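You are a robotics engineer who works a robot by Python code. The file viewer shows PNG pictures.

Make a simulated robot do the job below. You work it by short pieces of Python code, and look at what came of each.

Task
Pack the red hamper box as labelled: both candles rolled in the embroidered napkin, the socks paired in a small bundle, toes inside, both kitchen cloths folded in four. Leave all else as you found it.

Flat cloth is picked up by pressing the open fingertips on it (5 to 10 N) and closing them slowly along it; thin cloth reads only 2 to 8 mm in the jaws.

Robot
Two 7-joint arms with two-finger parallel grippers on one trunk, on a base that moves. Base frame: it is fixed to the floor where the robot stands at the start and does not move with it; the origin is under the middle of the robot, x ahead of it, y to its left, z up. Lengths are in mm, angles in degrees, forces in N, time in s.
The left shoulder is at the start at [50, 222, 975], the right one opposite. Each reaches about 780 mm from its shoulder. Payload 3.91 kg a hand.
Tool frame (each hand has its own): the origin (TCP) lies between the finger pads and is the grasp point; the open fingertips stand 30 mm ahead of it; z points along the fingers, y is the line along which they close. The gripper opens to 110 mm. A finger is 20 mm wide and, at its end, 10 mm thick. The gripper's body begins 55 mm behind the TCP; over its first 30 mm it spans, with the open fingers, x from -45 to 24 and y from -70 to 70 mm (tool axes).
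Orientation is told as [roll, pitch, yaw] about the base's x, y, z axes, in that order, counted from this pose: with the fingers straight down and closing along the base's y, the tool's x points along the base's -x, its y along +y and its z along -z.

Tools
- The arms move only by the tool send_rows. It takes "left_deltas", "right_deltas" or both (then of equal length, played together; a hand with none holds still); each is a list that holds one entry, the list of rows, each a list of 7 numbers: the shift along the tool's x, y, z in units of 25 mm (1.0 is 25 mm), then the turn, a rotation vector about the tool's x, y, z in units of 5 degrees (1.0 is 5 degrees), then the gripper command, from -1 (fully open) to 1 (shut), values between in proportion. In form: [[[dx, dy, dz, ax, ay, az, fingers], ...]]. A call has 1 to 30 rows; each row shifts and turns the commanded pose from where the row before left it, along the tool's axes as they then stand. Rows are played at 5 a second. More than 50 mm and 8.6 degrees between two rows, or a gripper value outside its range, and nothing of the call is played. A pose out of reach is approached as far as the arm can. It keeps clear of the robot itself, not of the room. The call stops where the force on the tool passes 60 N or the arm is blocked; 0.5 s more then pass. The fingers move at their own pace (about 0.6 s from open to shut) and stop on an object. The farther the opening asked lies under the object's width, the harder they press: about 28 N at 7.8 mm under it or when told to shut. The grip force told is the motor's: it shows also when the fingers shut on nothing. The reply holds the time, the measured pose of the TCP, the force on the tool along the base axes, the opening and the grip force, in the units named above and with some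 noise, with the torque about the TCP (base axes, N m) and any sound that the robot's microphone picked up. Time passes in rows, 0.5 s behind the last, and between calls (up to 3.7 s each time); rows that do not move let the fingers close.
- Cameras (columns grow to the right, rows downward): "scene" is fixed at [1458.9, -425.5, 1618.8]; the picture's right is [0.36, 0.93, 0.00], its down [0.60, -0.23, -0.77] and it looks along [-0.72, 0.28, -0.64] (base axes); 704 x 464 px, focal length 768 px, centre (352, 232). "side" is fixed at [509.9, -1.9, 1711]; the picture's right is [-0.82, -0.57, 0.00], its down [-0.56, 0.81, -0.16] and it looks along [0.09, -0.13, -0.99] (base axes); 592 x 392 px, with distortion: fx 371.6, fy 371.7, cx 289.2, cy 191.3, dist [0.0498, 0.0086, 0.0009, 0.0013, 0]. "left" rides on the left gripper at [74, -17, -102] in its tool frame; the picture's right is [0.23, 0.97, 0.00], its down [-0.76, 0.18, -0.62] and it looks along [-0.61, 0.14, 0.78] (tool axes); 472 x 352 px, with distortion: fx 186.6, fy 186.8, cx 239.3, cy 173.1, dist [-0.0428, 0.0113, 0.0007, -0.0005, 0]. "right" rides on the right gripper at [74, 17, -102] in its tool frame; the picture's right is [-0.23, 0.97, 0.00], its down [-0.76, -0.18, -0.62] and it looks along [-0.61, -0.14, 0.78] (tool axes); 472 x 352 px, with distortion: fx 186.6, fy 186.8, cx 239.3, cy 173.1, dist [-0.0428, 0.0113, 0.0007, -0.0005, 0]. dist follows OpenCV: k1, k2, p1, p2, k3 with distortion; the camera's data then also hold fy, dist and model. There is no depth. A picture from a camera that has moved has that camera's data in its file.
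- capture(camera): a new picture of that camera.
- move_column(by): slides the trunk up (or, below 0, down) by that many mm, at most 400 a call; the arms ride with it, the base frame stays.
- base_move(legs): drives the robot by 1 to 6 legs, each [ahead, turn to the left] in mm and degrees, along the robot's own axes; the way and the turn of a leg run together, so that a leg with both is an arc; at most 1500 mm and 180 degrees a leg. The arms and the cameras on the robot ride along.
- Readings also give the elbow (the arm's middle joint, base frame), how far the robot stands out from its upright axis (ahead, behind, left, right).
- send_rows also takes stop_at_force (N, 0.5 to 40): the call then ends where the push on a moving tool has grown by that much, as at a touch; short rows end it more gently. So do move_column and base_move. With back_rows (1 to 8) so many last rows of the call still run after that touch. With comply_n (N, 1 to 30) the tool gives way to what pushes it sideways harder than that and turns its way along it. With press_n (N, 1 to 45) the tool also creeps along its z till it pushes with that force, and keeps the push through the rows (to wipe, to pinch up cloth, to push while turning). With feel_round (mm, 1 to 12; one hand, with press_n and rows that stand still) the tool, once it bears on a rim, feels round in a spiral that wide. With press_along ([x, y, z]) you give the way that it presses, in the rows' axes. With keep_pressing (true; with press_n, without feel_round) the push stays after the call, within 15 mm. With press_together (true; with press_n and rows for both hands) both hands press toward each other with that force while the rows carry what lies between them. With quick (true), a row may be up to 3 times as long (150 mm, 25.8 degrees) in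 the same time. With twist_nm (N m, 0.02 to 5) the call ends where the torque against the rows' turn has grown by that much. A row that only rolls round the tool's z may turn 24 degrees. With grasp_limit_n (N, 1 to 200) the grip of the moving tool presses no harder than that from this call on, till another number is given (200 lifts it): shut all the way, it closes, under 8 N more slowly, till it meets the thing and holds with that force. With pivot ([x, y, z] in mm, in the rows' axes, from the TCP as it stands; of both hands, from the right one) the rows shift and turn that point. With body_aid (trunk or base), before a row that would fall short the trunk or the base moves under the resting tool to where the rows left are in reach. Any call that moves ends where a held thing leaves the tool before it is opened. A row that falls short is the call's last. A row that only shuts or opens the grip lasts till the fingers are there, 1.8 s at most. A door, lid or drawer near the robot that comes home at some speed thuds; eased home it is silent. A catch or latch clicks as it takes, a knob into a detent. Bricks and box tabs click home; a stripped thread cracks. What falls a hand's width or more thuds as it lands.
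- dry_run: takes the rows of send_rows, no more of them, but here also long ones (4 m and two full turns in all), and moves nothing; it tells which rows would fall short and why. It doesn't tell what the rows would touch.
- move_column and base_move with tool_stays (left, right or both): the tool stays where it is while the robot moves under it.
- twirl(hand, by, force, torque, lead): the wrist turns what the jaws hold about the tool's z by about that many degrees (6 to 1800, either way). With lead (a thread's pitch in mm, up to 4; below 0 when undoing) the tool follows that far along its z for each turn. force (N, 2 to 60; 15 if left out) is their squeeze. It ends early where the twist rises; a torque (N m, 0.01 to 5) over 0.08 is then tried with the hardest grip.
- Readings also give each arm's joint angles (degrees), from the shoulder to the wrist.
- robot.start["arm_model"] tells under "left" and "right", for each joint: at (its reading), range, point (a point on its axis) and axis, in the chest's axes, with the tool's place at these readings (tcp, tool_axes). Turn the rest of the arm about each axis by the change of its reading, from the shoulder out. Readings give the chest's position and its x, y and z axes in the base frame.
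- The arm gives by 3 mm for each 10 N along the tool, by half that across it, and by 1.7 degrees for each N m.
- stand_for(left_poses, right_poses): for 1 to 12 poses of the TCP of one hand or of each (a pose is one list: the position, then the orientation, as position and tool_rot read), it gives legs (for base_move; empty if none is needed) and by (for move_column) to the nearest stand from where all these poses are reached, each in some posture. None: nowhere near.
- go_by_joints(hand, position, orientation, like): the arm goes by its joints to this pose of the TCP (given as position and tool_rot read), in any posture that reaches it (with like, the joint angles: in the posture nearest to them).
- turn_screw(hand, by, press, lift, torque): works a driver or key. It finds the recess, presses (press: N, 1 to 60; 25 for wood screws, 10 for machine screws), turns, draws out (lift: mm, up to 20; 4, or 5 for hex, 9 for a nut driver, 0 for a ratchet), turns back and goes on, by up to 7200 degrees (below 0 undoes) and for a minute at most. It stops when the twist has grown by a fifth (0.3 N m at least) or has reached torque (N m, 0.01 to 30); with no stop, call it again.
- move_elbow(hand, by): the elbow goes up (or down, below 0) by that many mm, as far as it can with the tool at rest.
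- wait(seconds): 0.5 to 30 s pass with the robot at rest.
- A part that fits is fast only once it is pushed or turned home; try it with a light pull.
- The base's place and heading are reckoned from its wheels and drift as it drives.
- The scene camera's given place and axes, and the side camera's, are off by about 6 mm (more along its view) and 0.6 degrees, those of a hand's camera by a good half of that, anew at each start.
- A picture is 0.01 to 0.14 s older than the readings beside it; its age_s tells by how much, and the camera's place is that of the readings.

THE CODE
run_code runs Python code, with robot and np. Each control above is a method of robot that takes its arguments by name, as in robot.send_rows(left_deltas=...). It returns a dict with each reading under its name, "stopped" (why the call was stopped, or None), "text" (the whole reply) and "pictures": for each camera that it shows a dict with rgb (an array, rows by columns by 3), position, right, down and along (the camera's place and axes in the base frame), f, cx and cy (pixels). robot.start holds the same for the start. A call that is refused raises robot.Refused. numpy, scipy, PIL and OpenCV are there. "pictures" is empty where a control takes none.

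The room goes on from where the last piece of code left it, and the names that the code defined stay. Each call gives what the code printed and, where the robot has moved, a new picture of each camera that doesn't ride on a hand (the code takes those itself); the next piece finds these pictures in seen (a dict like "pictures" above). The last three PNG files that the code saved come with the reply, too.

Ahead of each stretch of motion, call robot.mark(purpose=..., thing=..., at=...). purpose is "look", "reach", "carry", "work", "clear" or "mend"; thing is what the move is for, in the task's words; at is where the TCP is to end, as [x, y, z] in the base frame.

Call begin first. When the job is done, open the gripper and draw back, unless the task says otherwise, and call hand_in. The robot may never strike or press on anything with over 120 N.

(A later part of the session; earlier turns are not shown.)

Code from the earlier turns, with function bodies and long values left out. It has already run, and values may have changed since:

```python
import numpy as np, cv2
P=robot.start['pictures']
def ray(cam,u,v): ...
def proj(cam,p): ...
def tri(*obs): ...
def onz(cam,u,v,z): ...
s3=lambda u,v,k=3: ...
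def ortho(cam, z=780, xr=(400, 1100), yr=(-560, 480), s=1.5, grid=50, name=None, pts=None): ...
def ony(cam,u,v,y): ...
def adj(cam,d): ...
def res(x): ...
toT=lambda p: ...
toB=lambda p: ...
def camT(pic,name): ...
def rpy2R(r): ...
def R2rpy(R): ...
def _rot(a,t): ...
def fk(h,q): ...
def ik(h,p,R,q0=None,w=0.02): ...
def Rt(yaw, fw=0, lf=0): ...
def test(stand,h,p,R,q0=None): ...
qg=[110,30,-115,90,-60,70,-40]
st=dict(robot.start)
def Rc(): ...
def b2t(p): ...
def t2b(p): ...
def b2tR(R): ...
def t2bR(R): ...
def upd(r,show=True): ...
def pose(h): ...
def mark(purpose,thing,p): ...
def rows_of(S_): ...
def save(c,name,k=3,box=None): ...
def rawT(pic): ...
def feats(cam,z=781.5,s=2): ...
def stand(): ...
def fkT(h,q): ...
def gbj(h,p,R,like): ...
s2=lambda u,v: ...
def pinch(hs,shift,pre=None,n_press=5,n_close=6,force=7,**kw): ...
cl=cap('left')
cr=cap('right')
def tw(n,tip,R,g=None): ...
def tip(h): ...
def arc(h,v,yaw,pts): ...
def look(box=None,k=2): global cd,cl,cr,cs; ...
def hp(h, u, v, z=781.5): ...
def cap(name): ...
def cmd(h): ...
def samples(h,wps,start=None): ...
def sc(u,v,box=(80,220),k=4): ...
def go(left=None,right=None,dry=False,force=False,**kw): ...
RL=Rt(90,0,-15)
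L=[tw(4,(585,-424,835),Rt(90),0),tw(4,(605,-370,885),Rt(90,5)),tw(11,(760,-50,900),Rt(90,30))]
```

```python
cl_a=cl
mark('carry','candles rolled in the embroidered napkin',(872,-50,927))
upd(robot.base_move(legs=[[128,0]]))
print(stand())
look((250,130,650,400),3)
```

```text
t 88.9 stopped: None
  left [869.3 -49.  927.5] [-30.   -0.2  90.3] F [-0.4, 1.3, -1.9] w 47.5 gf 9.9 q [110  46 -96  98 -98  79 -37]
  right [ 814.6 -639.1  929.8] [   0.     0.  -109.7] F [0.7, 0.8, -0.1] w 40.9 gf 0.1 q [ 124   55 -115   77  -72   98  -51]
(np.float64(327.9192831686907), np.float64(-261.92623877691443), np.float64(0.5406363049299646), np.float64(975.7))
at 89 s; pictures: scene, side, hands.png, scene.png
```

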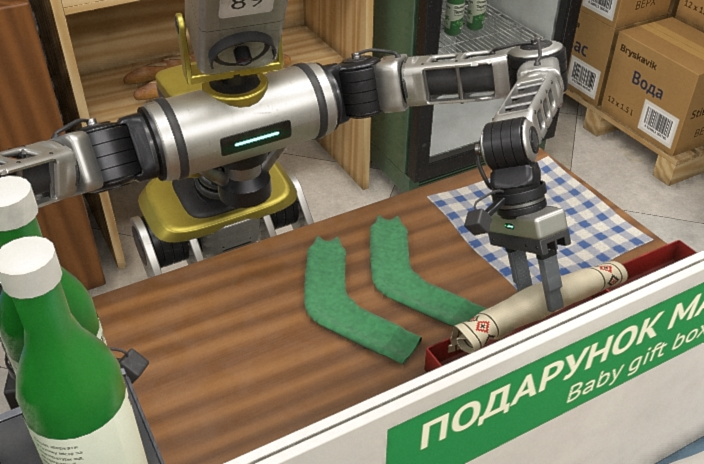

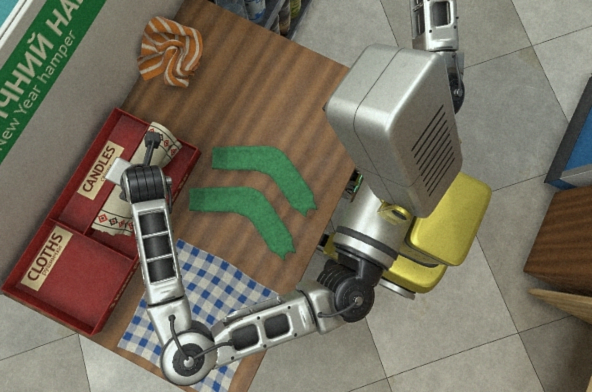

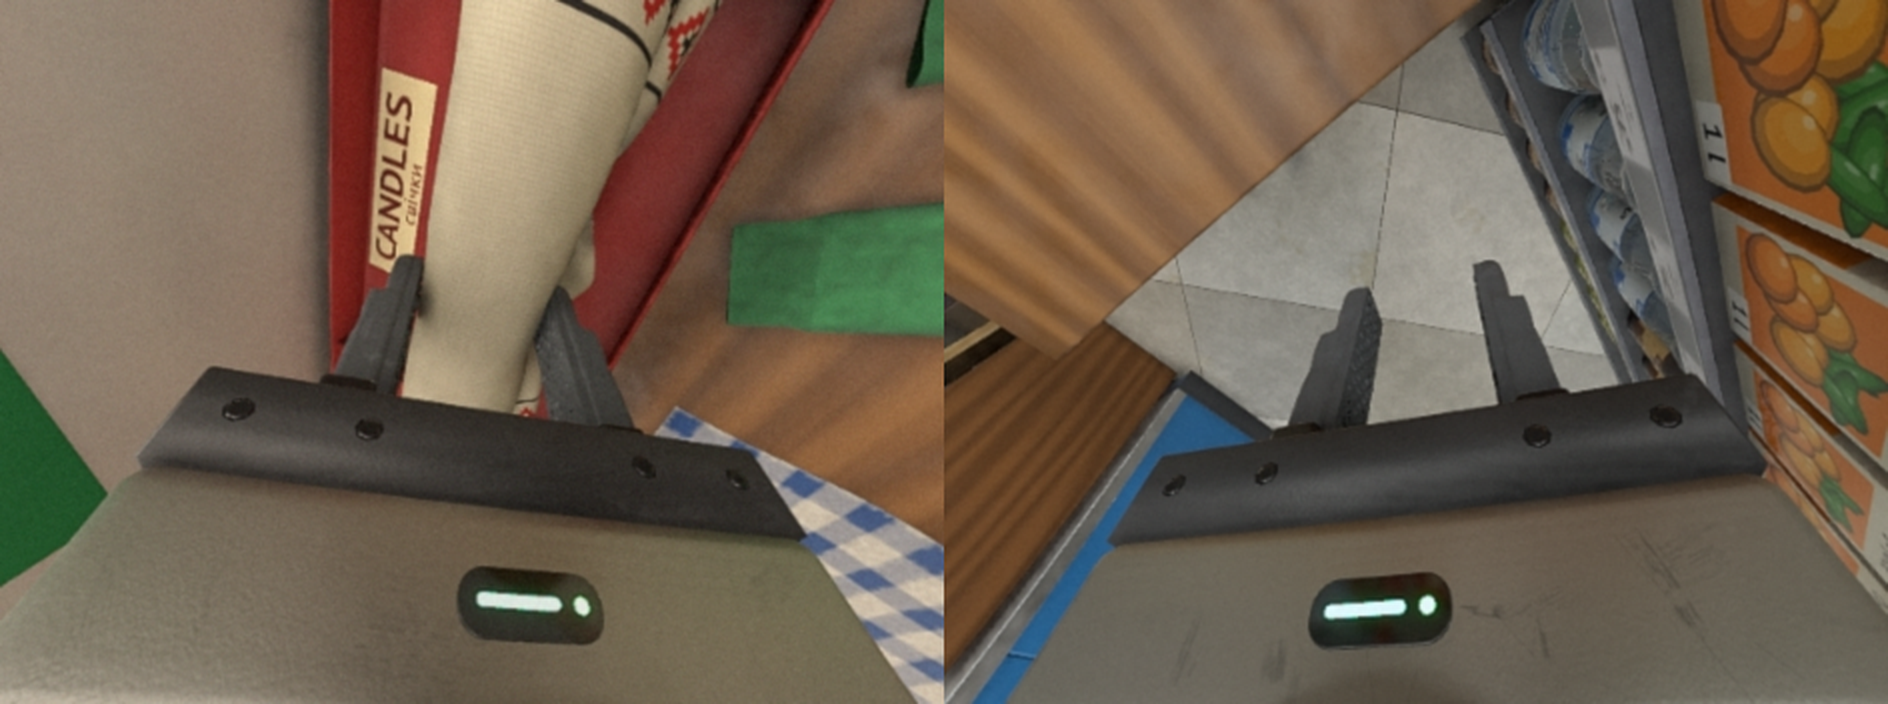

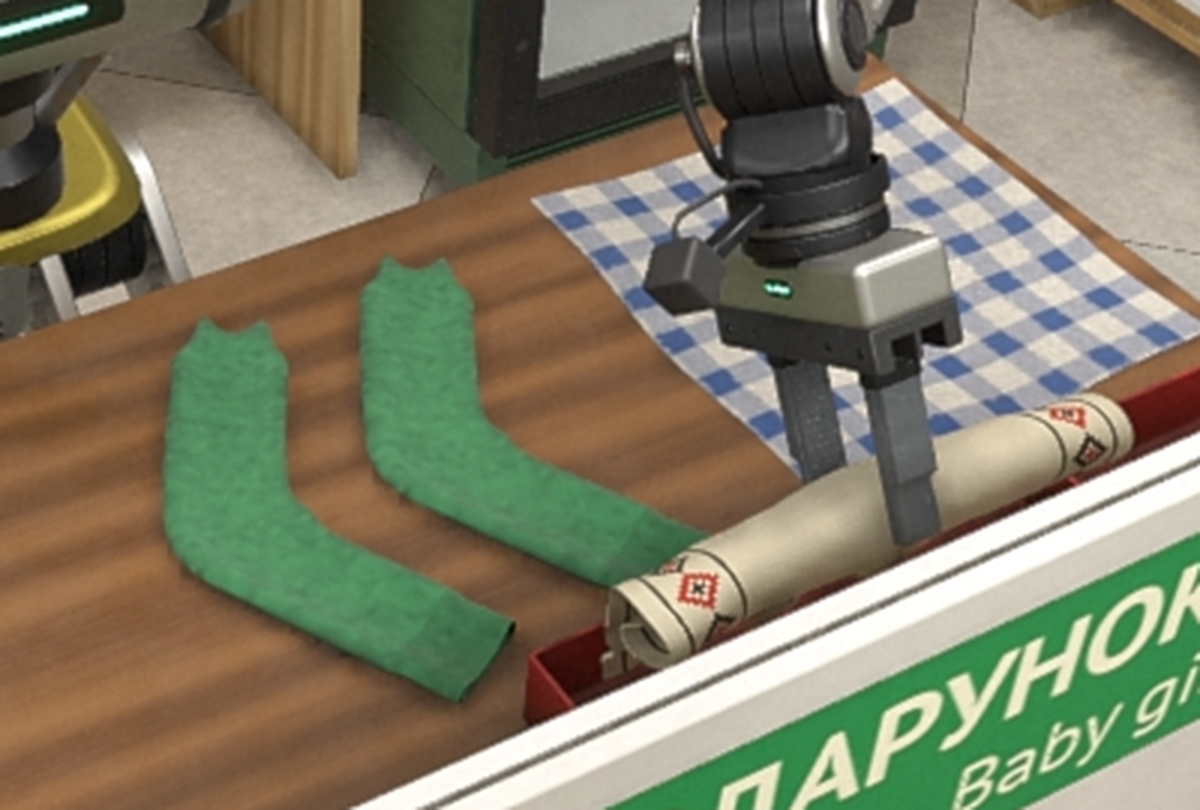

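```python
D0=camT(P['side'],'side')
print('label',tri((cl,*s2(382,68)),(cl_a,*s2(261,32))),tri((cl,*s2(436,84)),(cl_a,*s2(300,41))))
for z in(784,):
    print(hp('left',382,68,z).round(1),hp('left',436,84,z).round(1),hp('left',368,265,z).round(1))
    for a in((1047,-105),(1001,-106),(1047,44)):
        uv=proj(D0,(*a,781.7))[0];print('side',onz(D0,*uv,z).round(1))
print('chkFR',hp('left',677,406).round(1))
print('far rim',hp('left',329,10,820).round(1),hp('left',330,340,820).round(1),'near rim',hp('left',832,0,820).round(1),hp('left',615,362,820).round(1))
print('divider (before)',onz(cl_a,*s2(301,5),820).round(1),onz(cl_a,*s2(311,310),820).round(1),'far rim',onz(cl_a,*s2(202,5),820).round(1),'board foot',)
save(cd,'side.png',6,(70,100,220,260));save(cs,'scene.png',8,(430,280,520,370))
```

```text
label (array([1045.98175664, -100.63918282,  782.06981038]), [0.9, 0.9]) (array([ 998.29297986, -102.47554121,  784.97065835]), [0.1, 0.1])
[1044.2 -101.7  784. ] [ 999.  -102.5  784. ] [1045.6   50.4  784. ]
side [1045.7 -105.   784. ]
side [ 999.8 -106.   784. ]
side [1045.7   43.7  784. ]
chkFR [766.   32.8 781.5]
far rim [1054.9 -124.7  820. ] [1056.3  125.8  820. ] near rim [ 820.  -167.3  820. ] [819.8   0.5 820. ]
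divider (before) [ 953.6 -123.6  820. ] [956.4 103.4 820. ] far rim [1054.4 -108.1  820. ] board foot
at 89 s; pictures: side.png, scene.png
```

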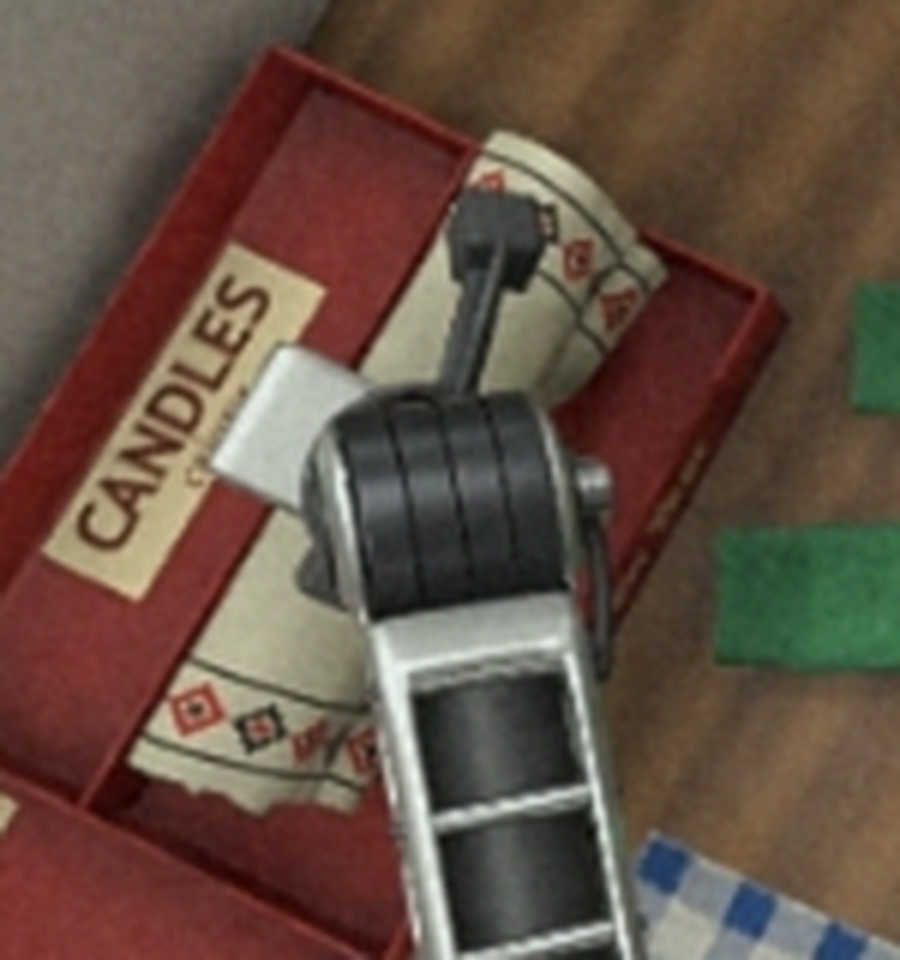

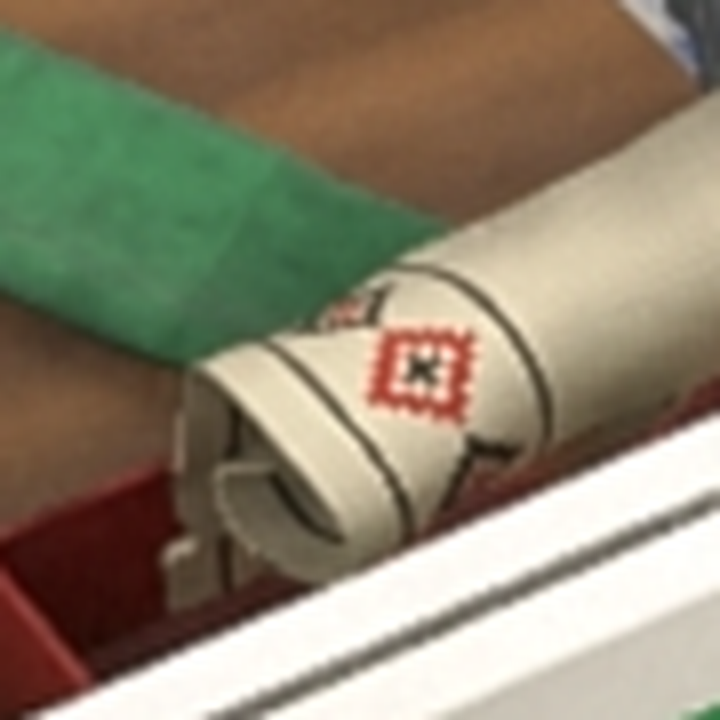

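```python
print('tail corner',tri((cs,*sc(168,612,(430,280),8)),(cd,*sc(666,270,(70,100),6))))
print('roll end top far',tri((cs,*sc(345,535,(430,280),8)),(cd,*sc(497,133,(70,100),6))))
print('tip',tip('left').round(1))
w=47.5
def nw(n,ut,zt,fw,v=-31,g=None):
    R=Rt(90,fw);c=np.array([ut,v,zt])-R[:,1]*w/2   # tool +y is toward the robot
    far=c-R[:,1]*(w/2+10);body=c-85*R[:,2]-70*R[:,1];body2=c-85*R[:,2]+70*R[:,1]
    print((ut,zt,fw),'far tip',far.round(),'body far',body.round(),'body near',body2.round(),test(stand(),'left',c-30*R[:,2],R,qg))
    return tw(n,c,R,g)
L=[nw(8,1005,880,58),nw(3,1028,858,62),nw(3,1028,832,60),nw(3,1014,814,45),nw(4,990,800,24)]
go(left=L,dry=True)
```

```text
tail corner (array([ 855.34326379, -172.3451703 ,  837.1460172 ]), [0.3, 0.3])
roll end top far (array([ 906.44514064, -181.35445261,  911.30198493]), [0.5, 0.5])
tip [884.3 -48.8 901.5]
(1005, 880, 58) far tip [1035.  -31.  929.] body far [ 983.  -31. 1005.] body near [908. -31. 886.] (array([ 111.,   40., -114.,   86., -125.,   44.,  -23.]), np.float64(0.0), array([ 601.,  140., 1053.]))
(1028, 858, 62) far tip [1055.  -31.  909.] body far [997. -31. 981.] body near [931. -31. 857.] (array([ 104.,   39., -110.,   82., -136.,   41.,  -19.]), np.float64(0.0), array([ 613.,  135., 1026.]))
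(1028, 832, 60) far tip [1057.  -31.  882.] body far [1001.  -31.  956.] body near [931. -31. 834.] (array([ 101.,   38., -111.,   80., -136.,   40.,  -18.]), np.float64(0.0), array([ 617.,  131., 1017.]))
(1014, 814, 45) far tip [1055.  -31.  855.] body far [1020.  -31.  940.] body near [921. -31. 841.] (array([ 110.,   31., -124.,   71., -101.,   40.,  -38.]), np.float64(0.0), array([ 627.,  100., 1055.]))
(990, 800, 24) far tip [1043.  -31.  823.] body far [1041.  -31.  916.] body near [913. -31. 859.] (array([ 106.,   22., -120.,   50.,  -73.,   60.,  -65.]), np.float64(0.0), array([ 650.,   59., 1042.]))
every row is in reach
at 91 s; pictures: scene, side
```

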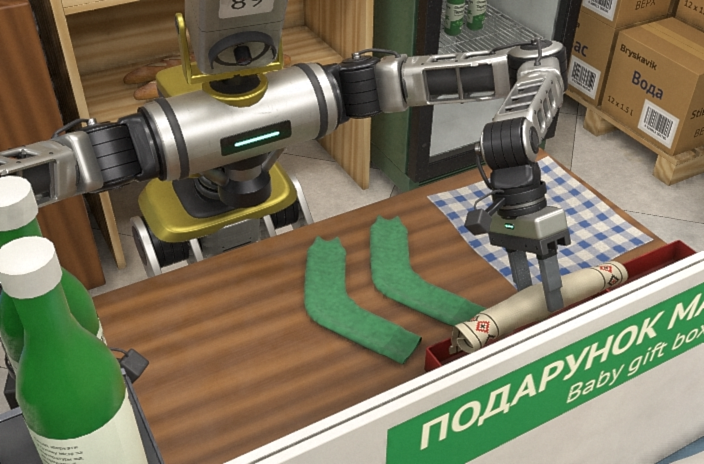

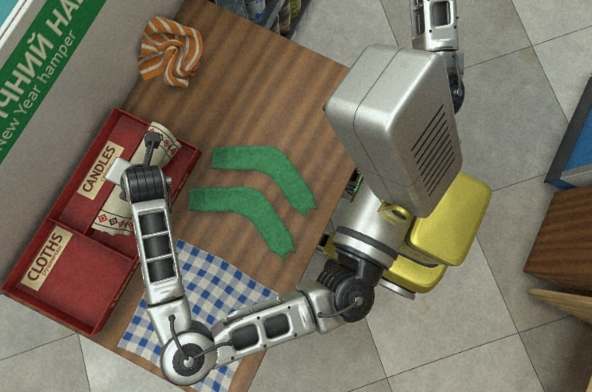

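```python
L=[nw(7,1000,888,56),nw(3,1027,866,61),nw(3,1027,841,60),nw(3,1008,829,48),nw(3,994,814,34),nw(3,990,799,23),nw(1,990,799,23)]
mark('carry','candles rolled in the napkin into the CANDLES compartment',L[-1][1])
go(left=L,stop_at_force=None) if False else go(left=L)
look();save(cd,'side.png',6,(40,90,190,260))
```

```text
(1000, 888, 56) far tip [1032.  -31.  936.] body far [ 982.  -31. 1013.] body near [904. -31. 897.] (array([ 114.,   39., -116.,   85., -120.,   45.,  -26.]), np.float64(0.0), array([ 599.,  137., 1065.]))
(1027, 866, 61) far tip [1055.  -31.  916.] body far [998. -31. 989.] body near [930. -31. 867.] (array([ 106.,   38., -112.,   81., -132.,   41.,  -20.]), np.float64(0.0), array([ 612.,  133., 1035.]))
(1027, 841, 60) far tip [1056.  -31.  891.] body far [1000.  -31.  965.] body near [930. -31. 843.] (array([ 103.,   38., -111.,   81., -134.,   41.,  -19.]), np.float64(0.0), array([ 616.,  132., 1023.]))
(1008, 829, 48) far tip [1046.  -31.  872.] body far [1008.  -31.  956.] body near [914. -31. 852.] (array([ 111.,   34., -122.,   76., -108.,   41.,  -33.]), np.float64(0.0), array([ 619.,  114., 1057.]))
(994, 814, 34) far tip [1042.  -31.  846.] body far [1024.  -31.  937.] body near [908. -31. 859.] (array([ 110.,   28., -123.,   65.,  -84.,   49.,  -52.]), np.float64(0.0), array([ 632.,   88., 1060.]))
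(990, 799, 23) far tip [1043.  -31.  821.] body far [1043.  -31.  914.] body near [914. -31. 859.] (array([ 105.,   21., -120.,   48.,  -72.,   61.,  -66.]), np.float64(0.0), array([ 652.,   54., 1040.]))
(990, 799, 23) far tip [1043.  -31.  821.] body far [1043.  -31.  914.] body near [914. -31. 859.] (array([ 105.,   21., -120.,   48.,  -72.,   61.,  -66.]), np.float64(0.0), array([ 652.,   54., 1040.]))
t 95.6 stopped: None
  left [999.8 -31.  835.7] [-23.   -0.1  90. ] F [-0.6, 0.8, -1.5] w 47.5 gf 9.5 q [ 96  24 -96  48 -94  70 -65]
  right [ 814.7 -639.   929.7] [   0.     0.  -109.7] F [0.8, 0.6, -0.4] w 40.9 gf 0.0 q [ 124   55 -115   77  -72   98  -51]
  extra {"left joints allow a turn about the tool's z of": [100.0, -230.0]}
at 96 s; pictures: scene, side, hands.png, side.png
```

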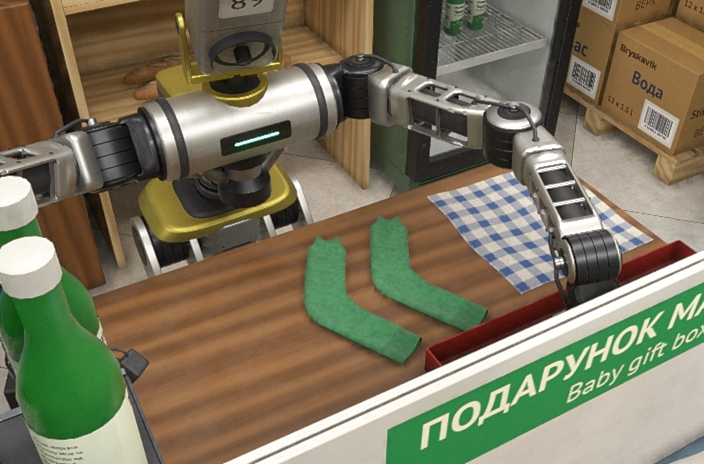

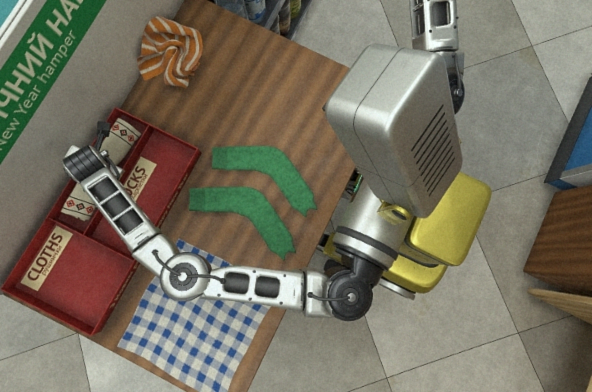

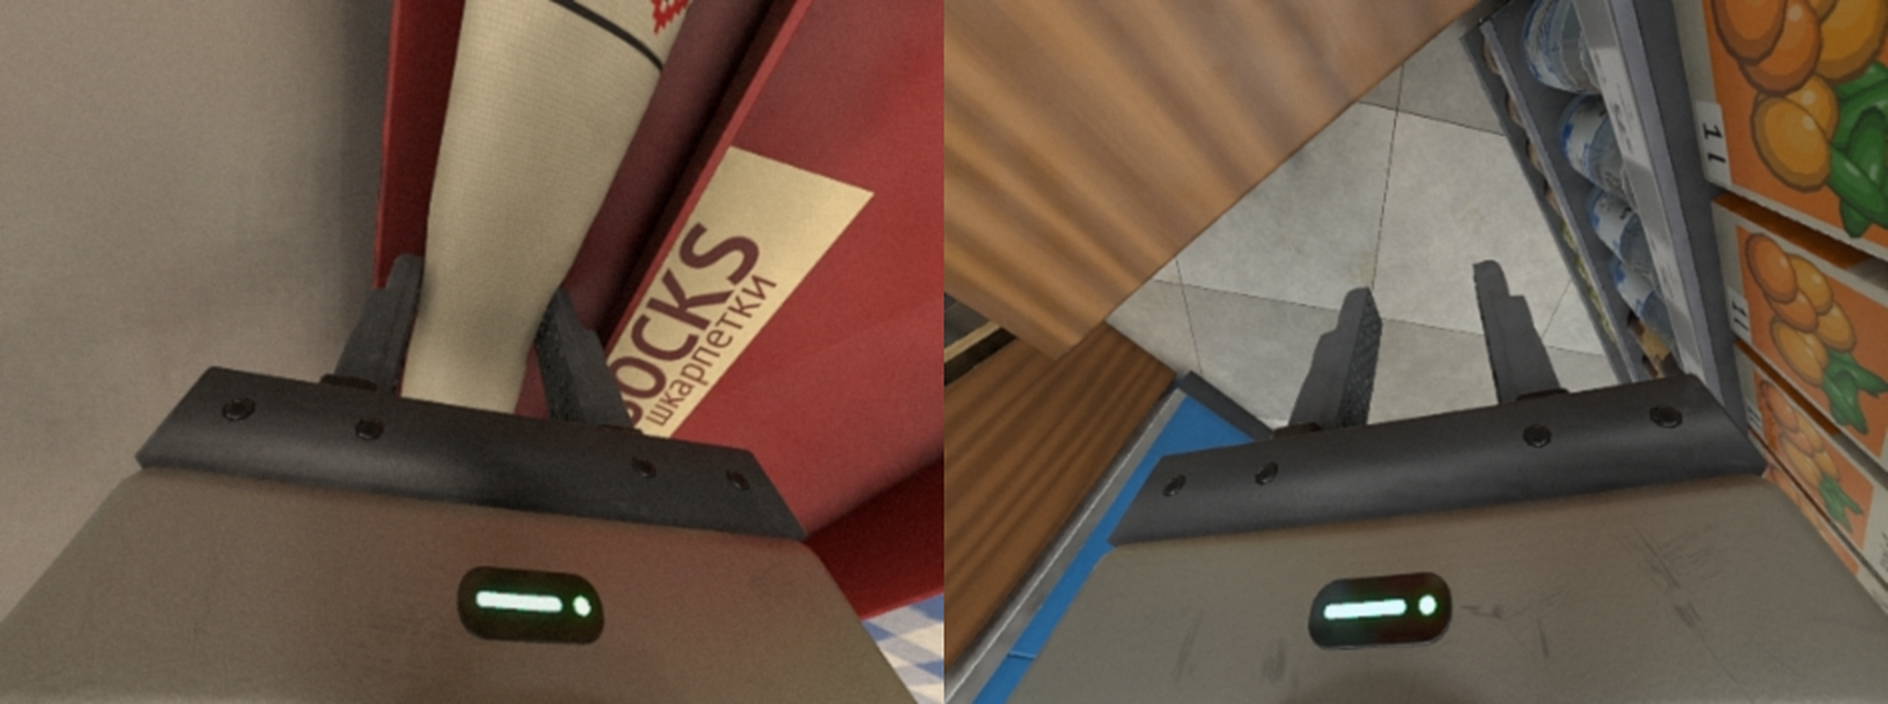

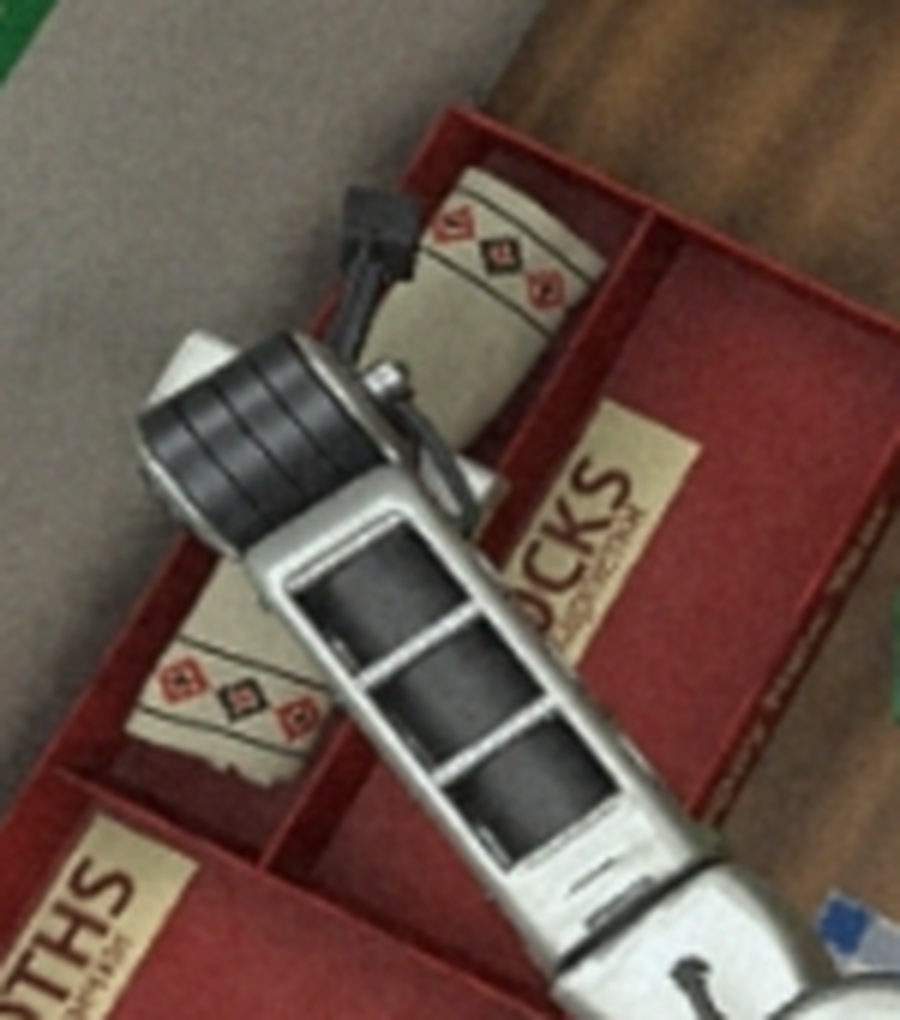

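```python
a=nw(2,990,794,19);c=a[1];R=a[2]
L=[a,(2,None,None,55),(2,None,None,55),(4,c-55*R[:,2],R,55),(7,(870,-20,930),Rt(90,10),55)]
Rr=[(14,(905,-420,935),Rt(-90,25),40)]
mark('clear','candles rolled in the embroidered napkin',L[-1][1])
go(left=L,right=Rr)
look();save(cd,'side.png',6,(40,0,230,260));save(cr,'right.png',3)
```

```text
(990, 794, 19) far tip [1044.  -31.  813.] body far [1051.  -31.  905.] body near [919. -31. 859.] (array([ 102.,   17., -119.,   39.,  -69.,   66.,  -72.]), np.float64(0.0), array([ 660.,   34., 1029.]))
t 99.6 stopped: None
  left [870.3 -20.3 930.4] [-10.    0.   90.1] F [0.7, 0.3, -0.7] w 55.4 gf 0.1 q [110  39 -94  77 -83  94 -53]
  right [ 904.7 -420.1  935.3] [ 24.8   0.3 -90.3] F [-0.2, -0.5, -1.5] w 40.9 gf 0.0 q [ 119   31 -109   82  -84   74  -40]
  extra {"left joints allow a turn about the tool's z of": [110.0, -220.0], "right joints allow a turn about the tool's z of": [210.0, -130.0]}
at 100 s; pictures: scene, side, hands.png, side.png, right.png
```

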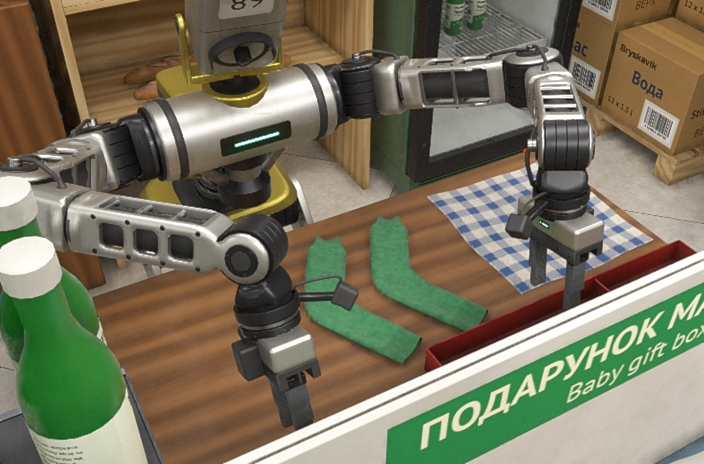

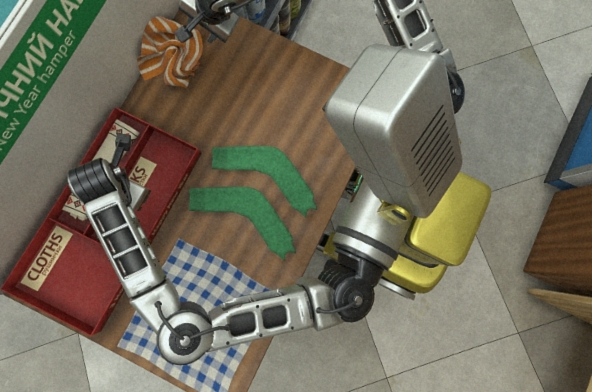

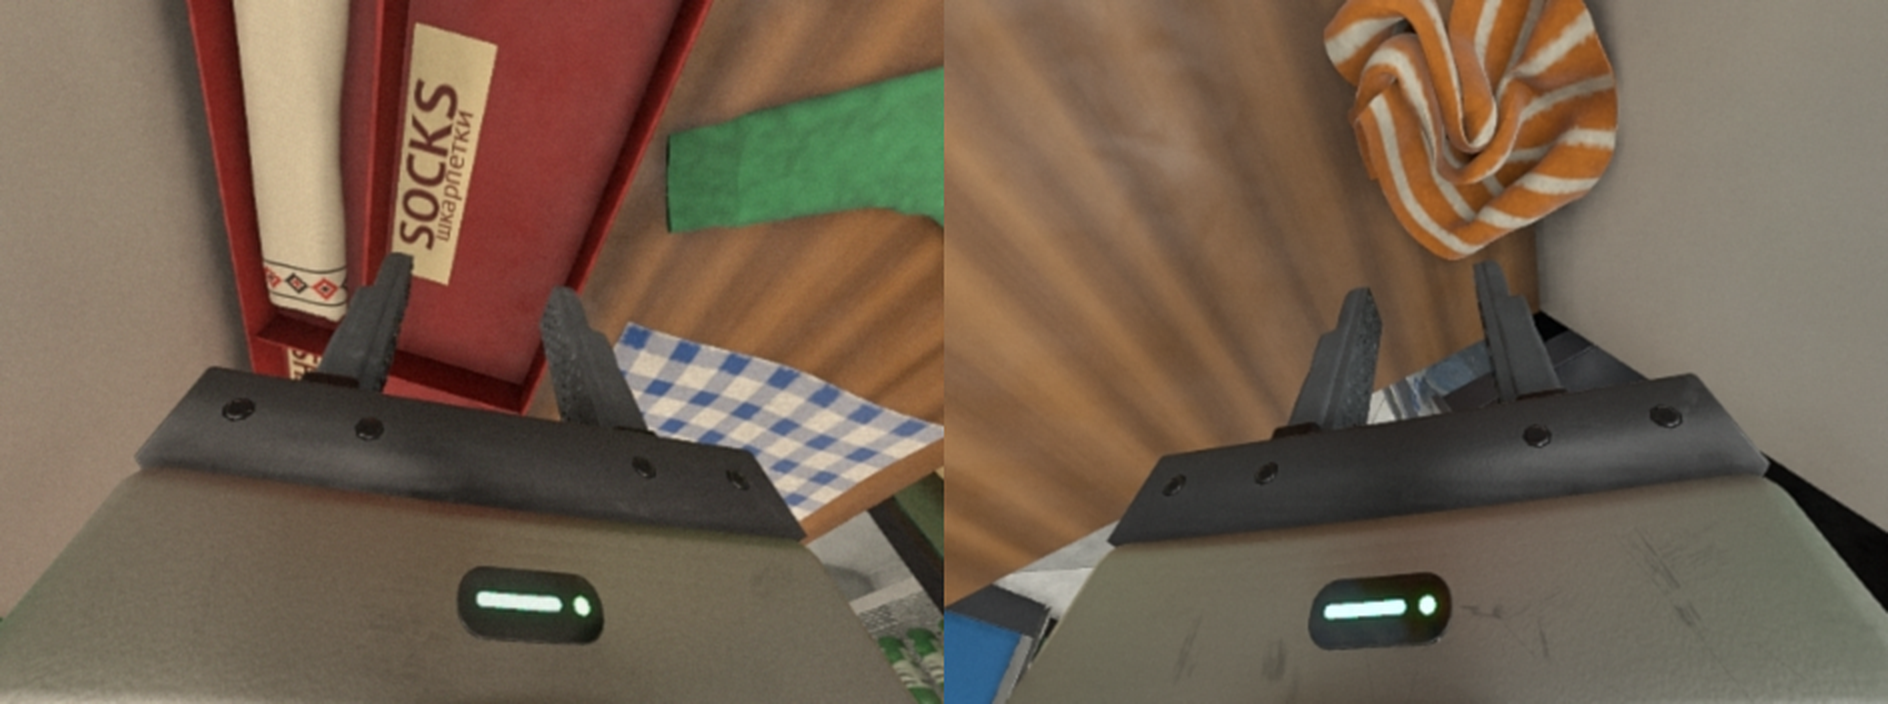

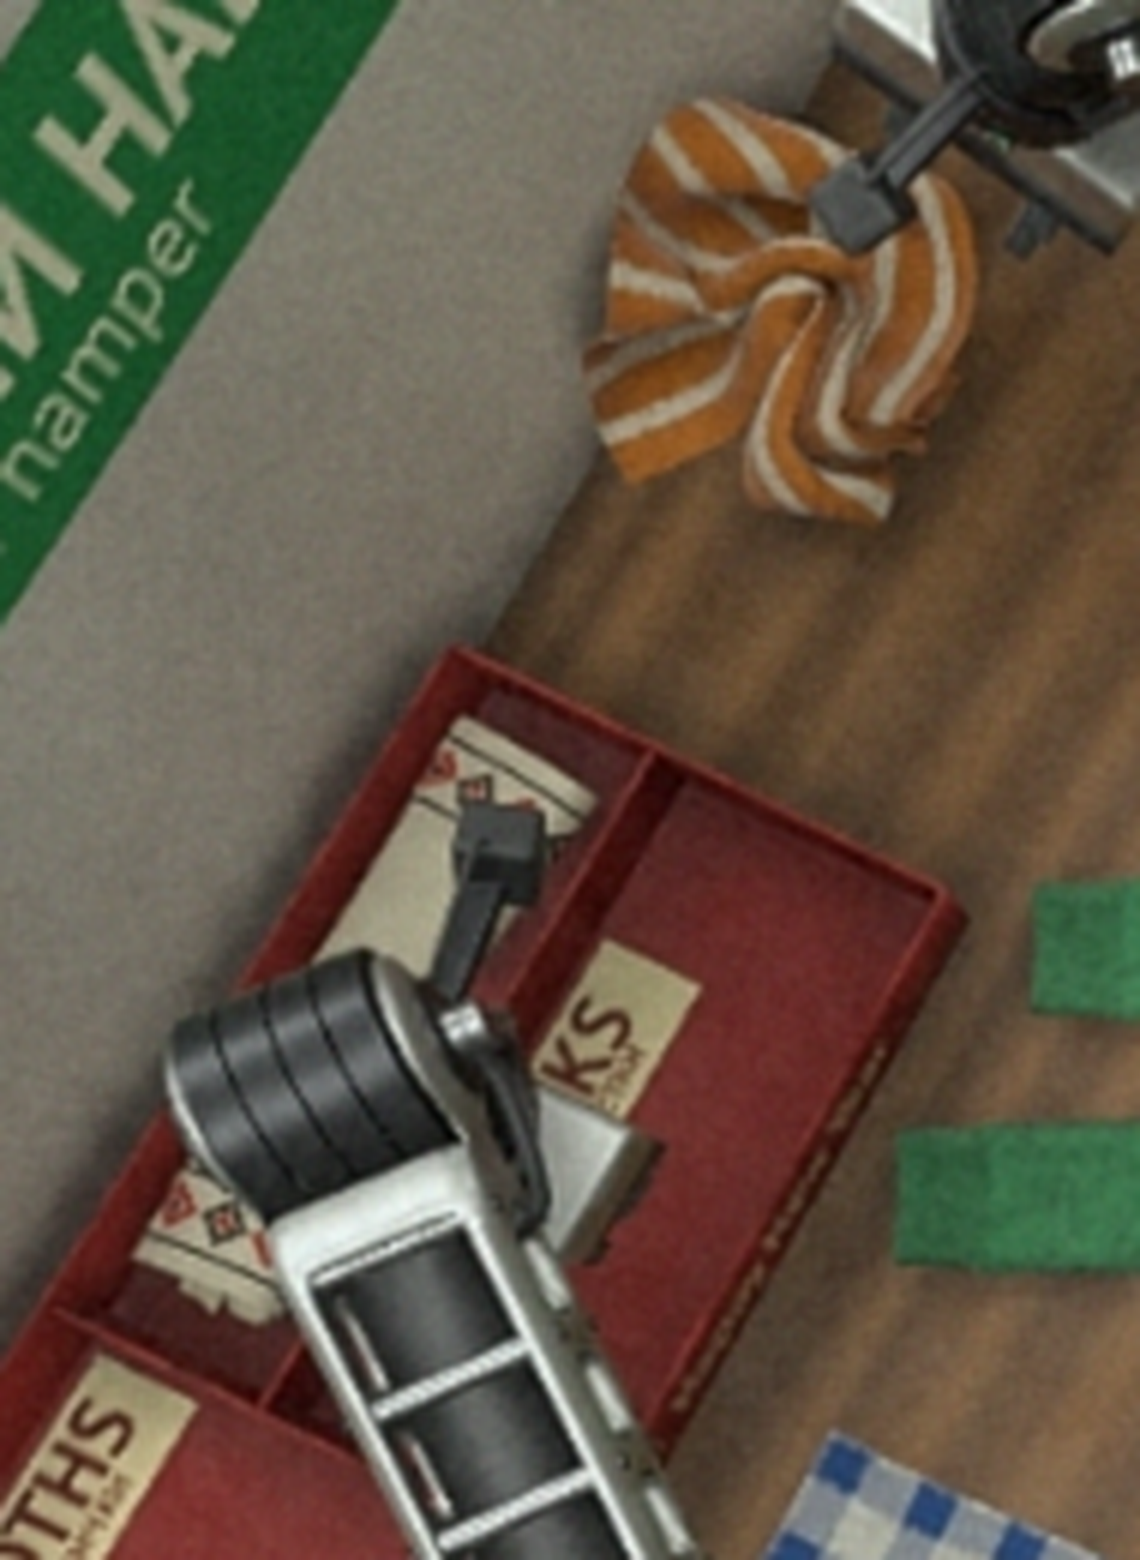

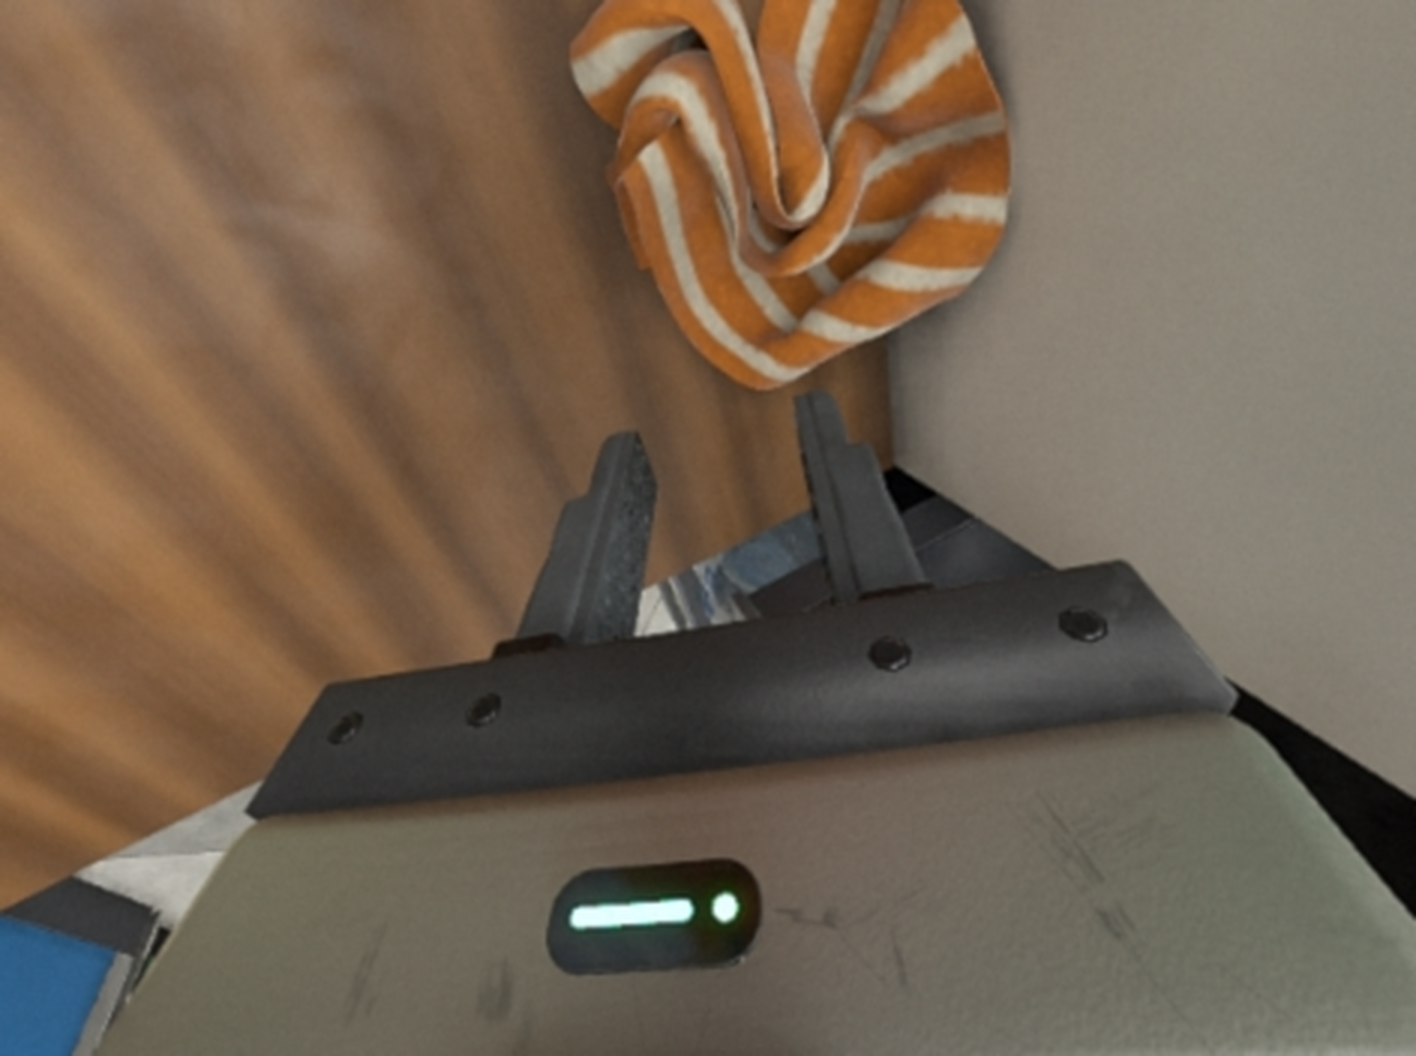

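```python
cr_a=cr;cd_a=cd
Rr=[(10,(955,-305,915),Rt(-160,32),40)]
mark('reach','corner of the orange kitchen cloth',Rr[-1][1])
go(right=Rr)
cr=cap('right');save(cr,'right.png',3)
```

```text
t 102.2 stopped: None
  left [870.3 -20.4 930.1] [-9.9  0.  90.1] F [0.2, 0.3, 0.5] w 55.4 gf 0.1 q [110  40 -94  77 -83  94 -53]
  right [ 954.7 -304.1  914.1] [  12.1   30.1 -156.7] F [-1.0, -0.9, 0.2] w 40.9 gf 0.1 q [ 113   10 -111   65  -89   66   37]
  extra {"right joints allow a turn about the tool's z of": [140.0, -200.0]}
at 102 s; pictures: scene, side, right.png
```

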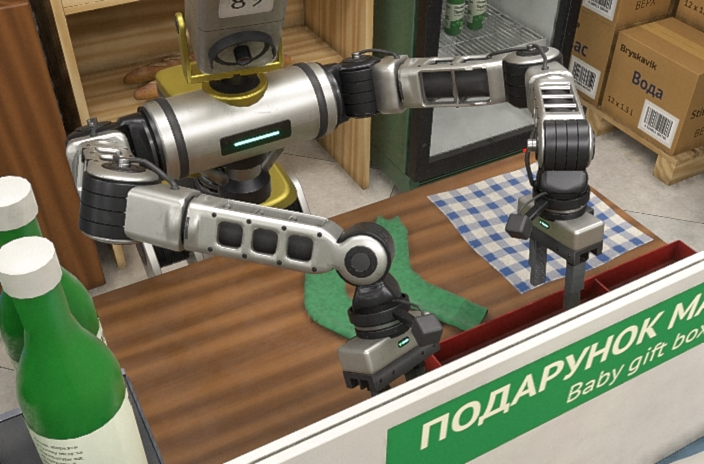

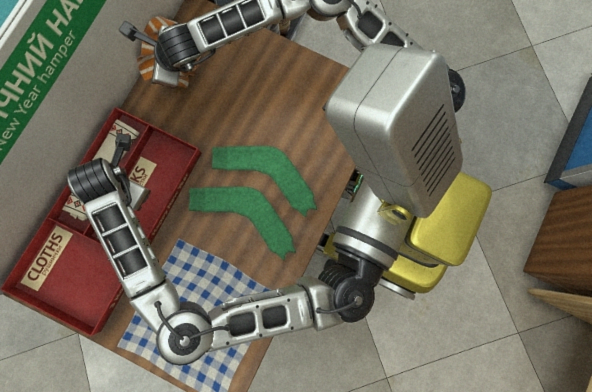

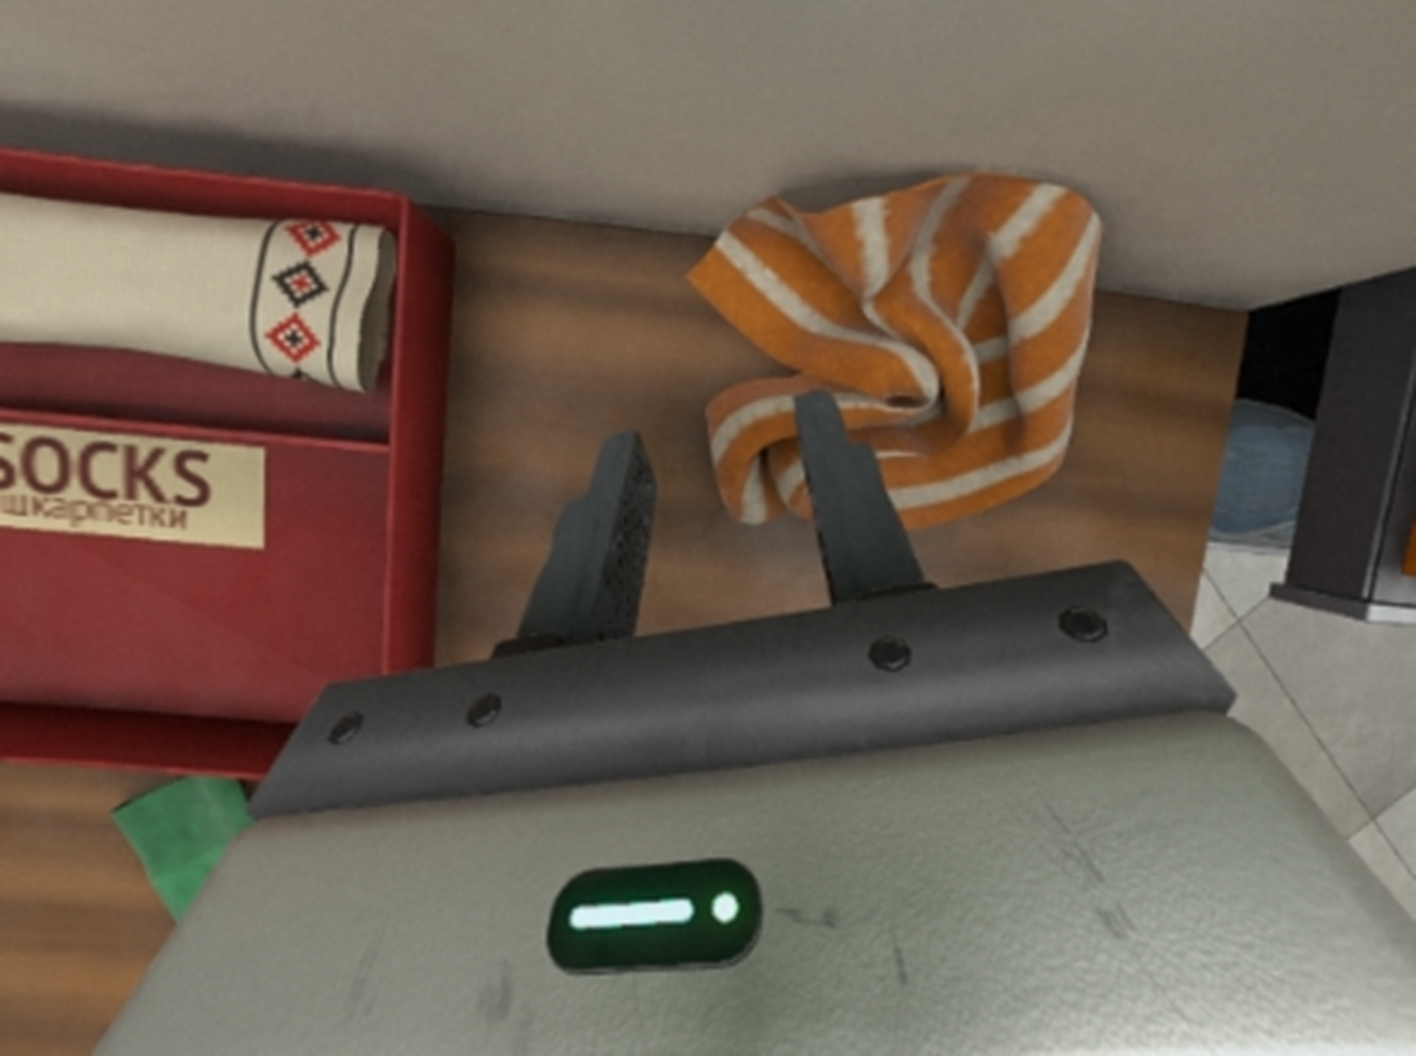

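```python
dd=lambda u,v:sc(u,v,(40,0),6)
print('corner',tri((cr,*s3(687,277)),(cd_a,*dd(630,486))))
print('stripe1 end',tri((cr,*s3(720,238)),(cd_a,*dd(603,437))))
print('stripe2 end',tri((cr,*s3(753,210)),(cd_a,*dd(586,385))))
print('stripe3 end',tri((cr,*s3(868,200)),(cd_a,*dd(610,275))))
print('stripe1 bend',tri((cr,*s3(825,327)),(cd_a,*dd(725,385))))
print('edge/fold meet',tri((cr,*s3(795,372)),(cd_a,*dd(748,430))))
print('near-left fold',tri((cr,*s3(752,522)),(cd_a,*dd(885,512))))
for z in (781,800,820):print(z,onz(cr,*s3(687,277),z).round(),onz(cd_a,*dd(630,486),z).round())
print('board foot',onz(cr,*s3(600,225),780).round(1),'box corner',onz(cr,*s3(405,195),820).round(1))
```

```text
corner (array([1046.70495257, -288.230081  ,  781.02150972]), [0.1, 0.1])
stripe1 end (array([1062.52692429, -300.61385461,  789.98555093]), [0.5, 0.5])
stripe2 end (array([1065.9234641 , -311.64845043,  813.81746549]), [0.7, 0.7])
stripe3 end (array([1055.5014465 , -345.6920624 ,  855.66349741]), [0.1, 0.1])
stripe1 bend (array([1032.76831316, -350.75853536,  781.41488036]), [2.5, 2.5])
edge/fold meet (array([1010.67570802, -337.1245229 ,  785.79426307]), [3.8, 3.8])
near-left fold (array([ 939.97795115, -328.28411356,  785.55046957]), [0.5, 0.5])
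781 [1047. -288.  781.] [1047. -288.  781.]
800 [1041. -289.  800.] [1036. -284.  800.]
820 [1035. -289.  820.] [1024. -279.  820.]
board foot [1064.9 -247.6  780. ] box corner [1052.4 -182.4  820. ]
at 102 s; pictures: none, as the robot has not moved
```

```python
RO=Rt(-180,38)
Rr=[tw(5,(1028,-313,835),RO,36),tw(5,(1049,-316,792),RO,36)]
print(test(stand(),'right',Rr[-1][1],RO,st['right_joint angles']))
mark('reach','corner of the orange kitchen cloth',Rr[-1][1])
go(right=Rr)
cr=cap('right');save(cr,'right.png',5,(130,50,370,230))
```

```text
(array([  98.,    2., -115.,   43.,  -95.,   52.,   50.]), np.float64(0.0), array([ 676., -475., 1009.]))
t 104.5 stopped: None
  left [870.3 -20.2 930.1] [-9.9  0.  90.1] F [-0.1, -0.2, 0.4] w 55.4 gf 0.1 q [110  40 -94  77 -83  94 -53]
  right [1030.6 -316.5  815.9] [   0.1   38.  -179.5] F [-0.1, -1.2, 0.3] w 35.0 gf 0.1 q [  98    3 -114   43  -96   52   49]
  extra {"right joints allow a turn about the tool's z of": [120.0, -220.0]}
at 105 s; pictures: scene, side, right.png
```

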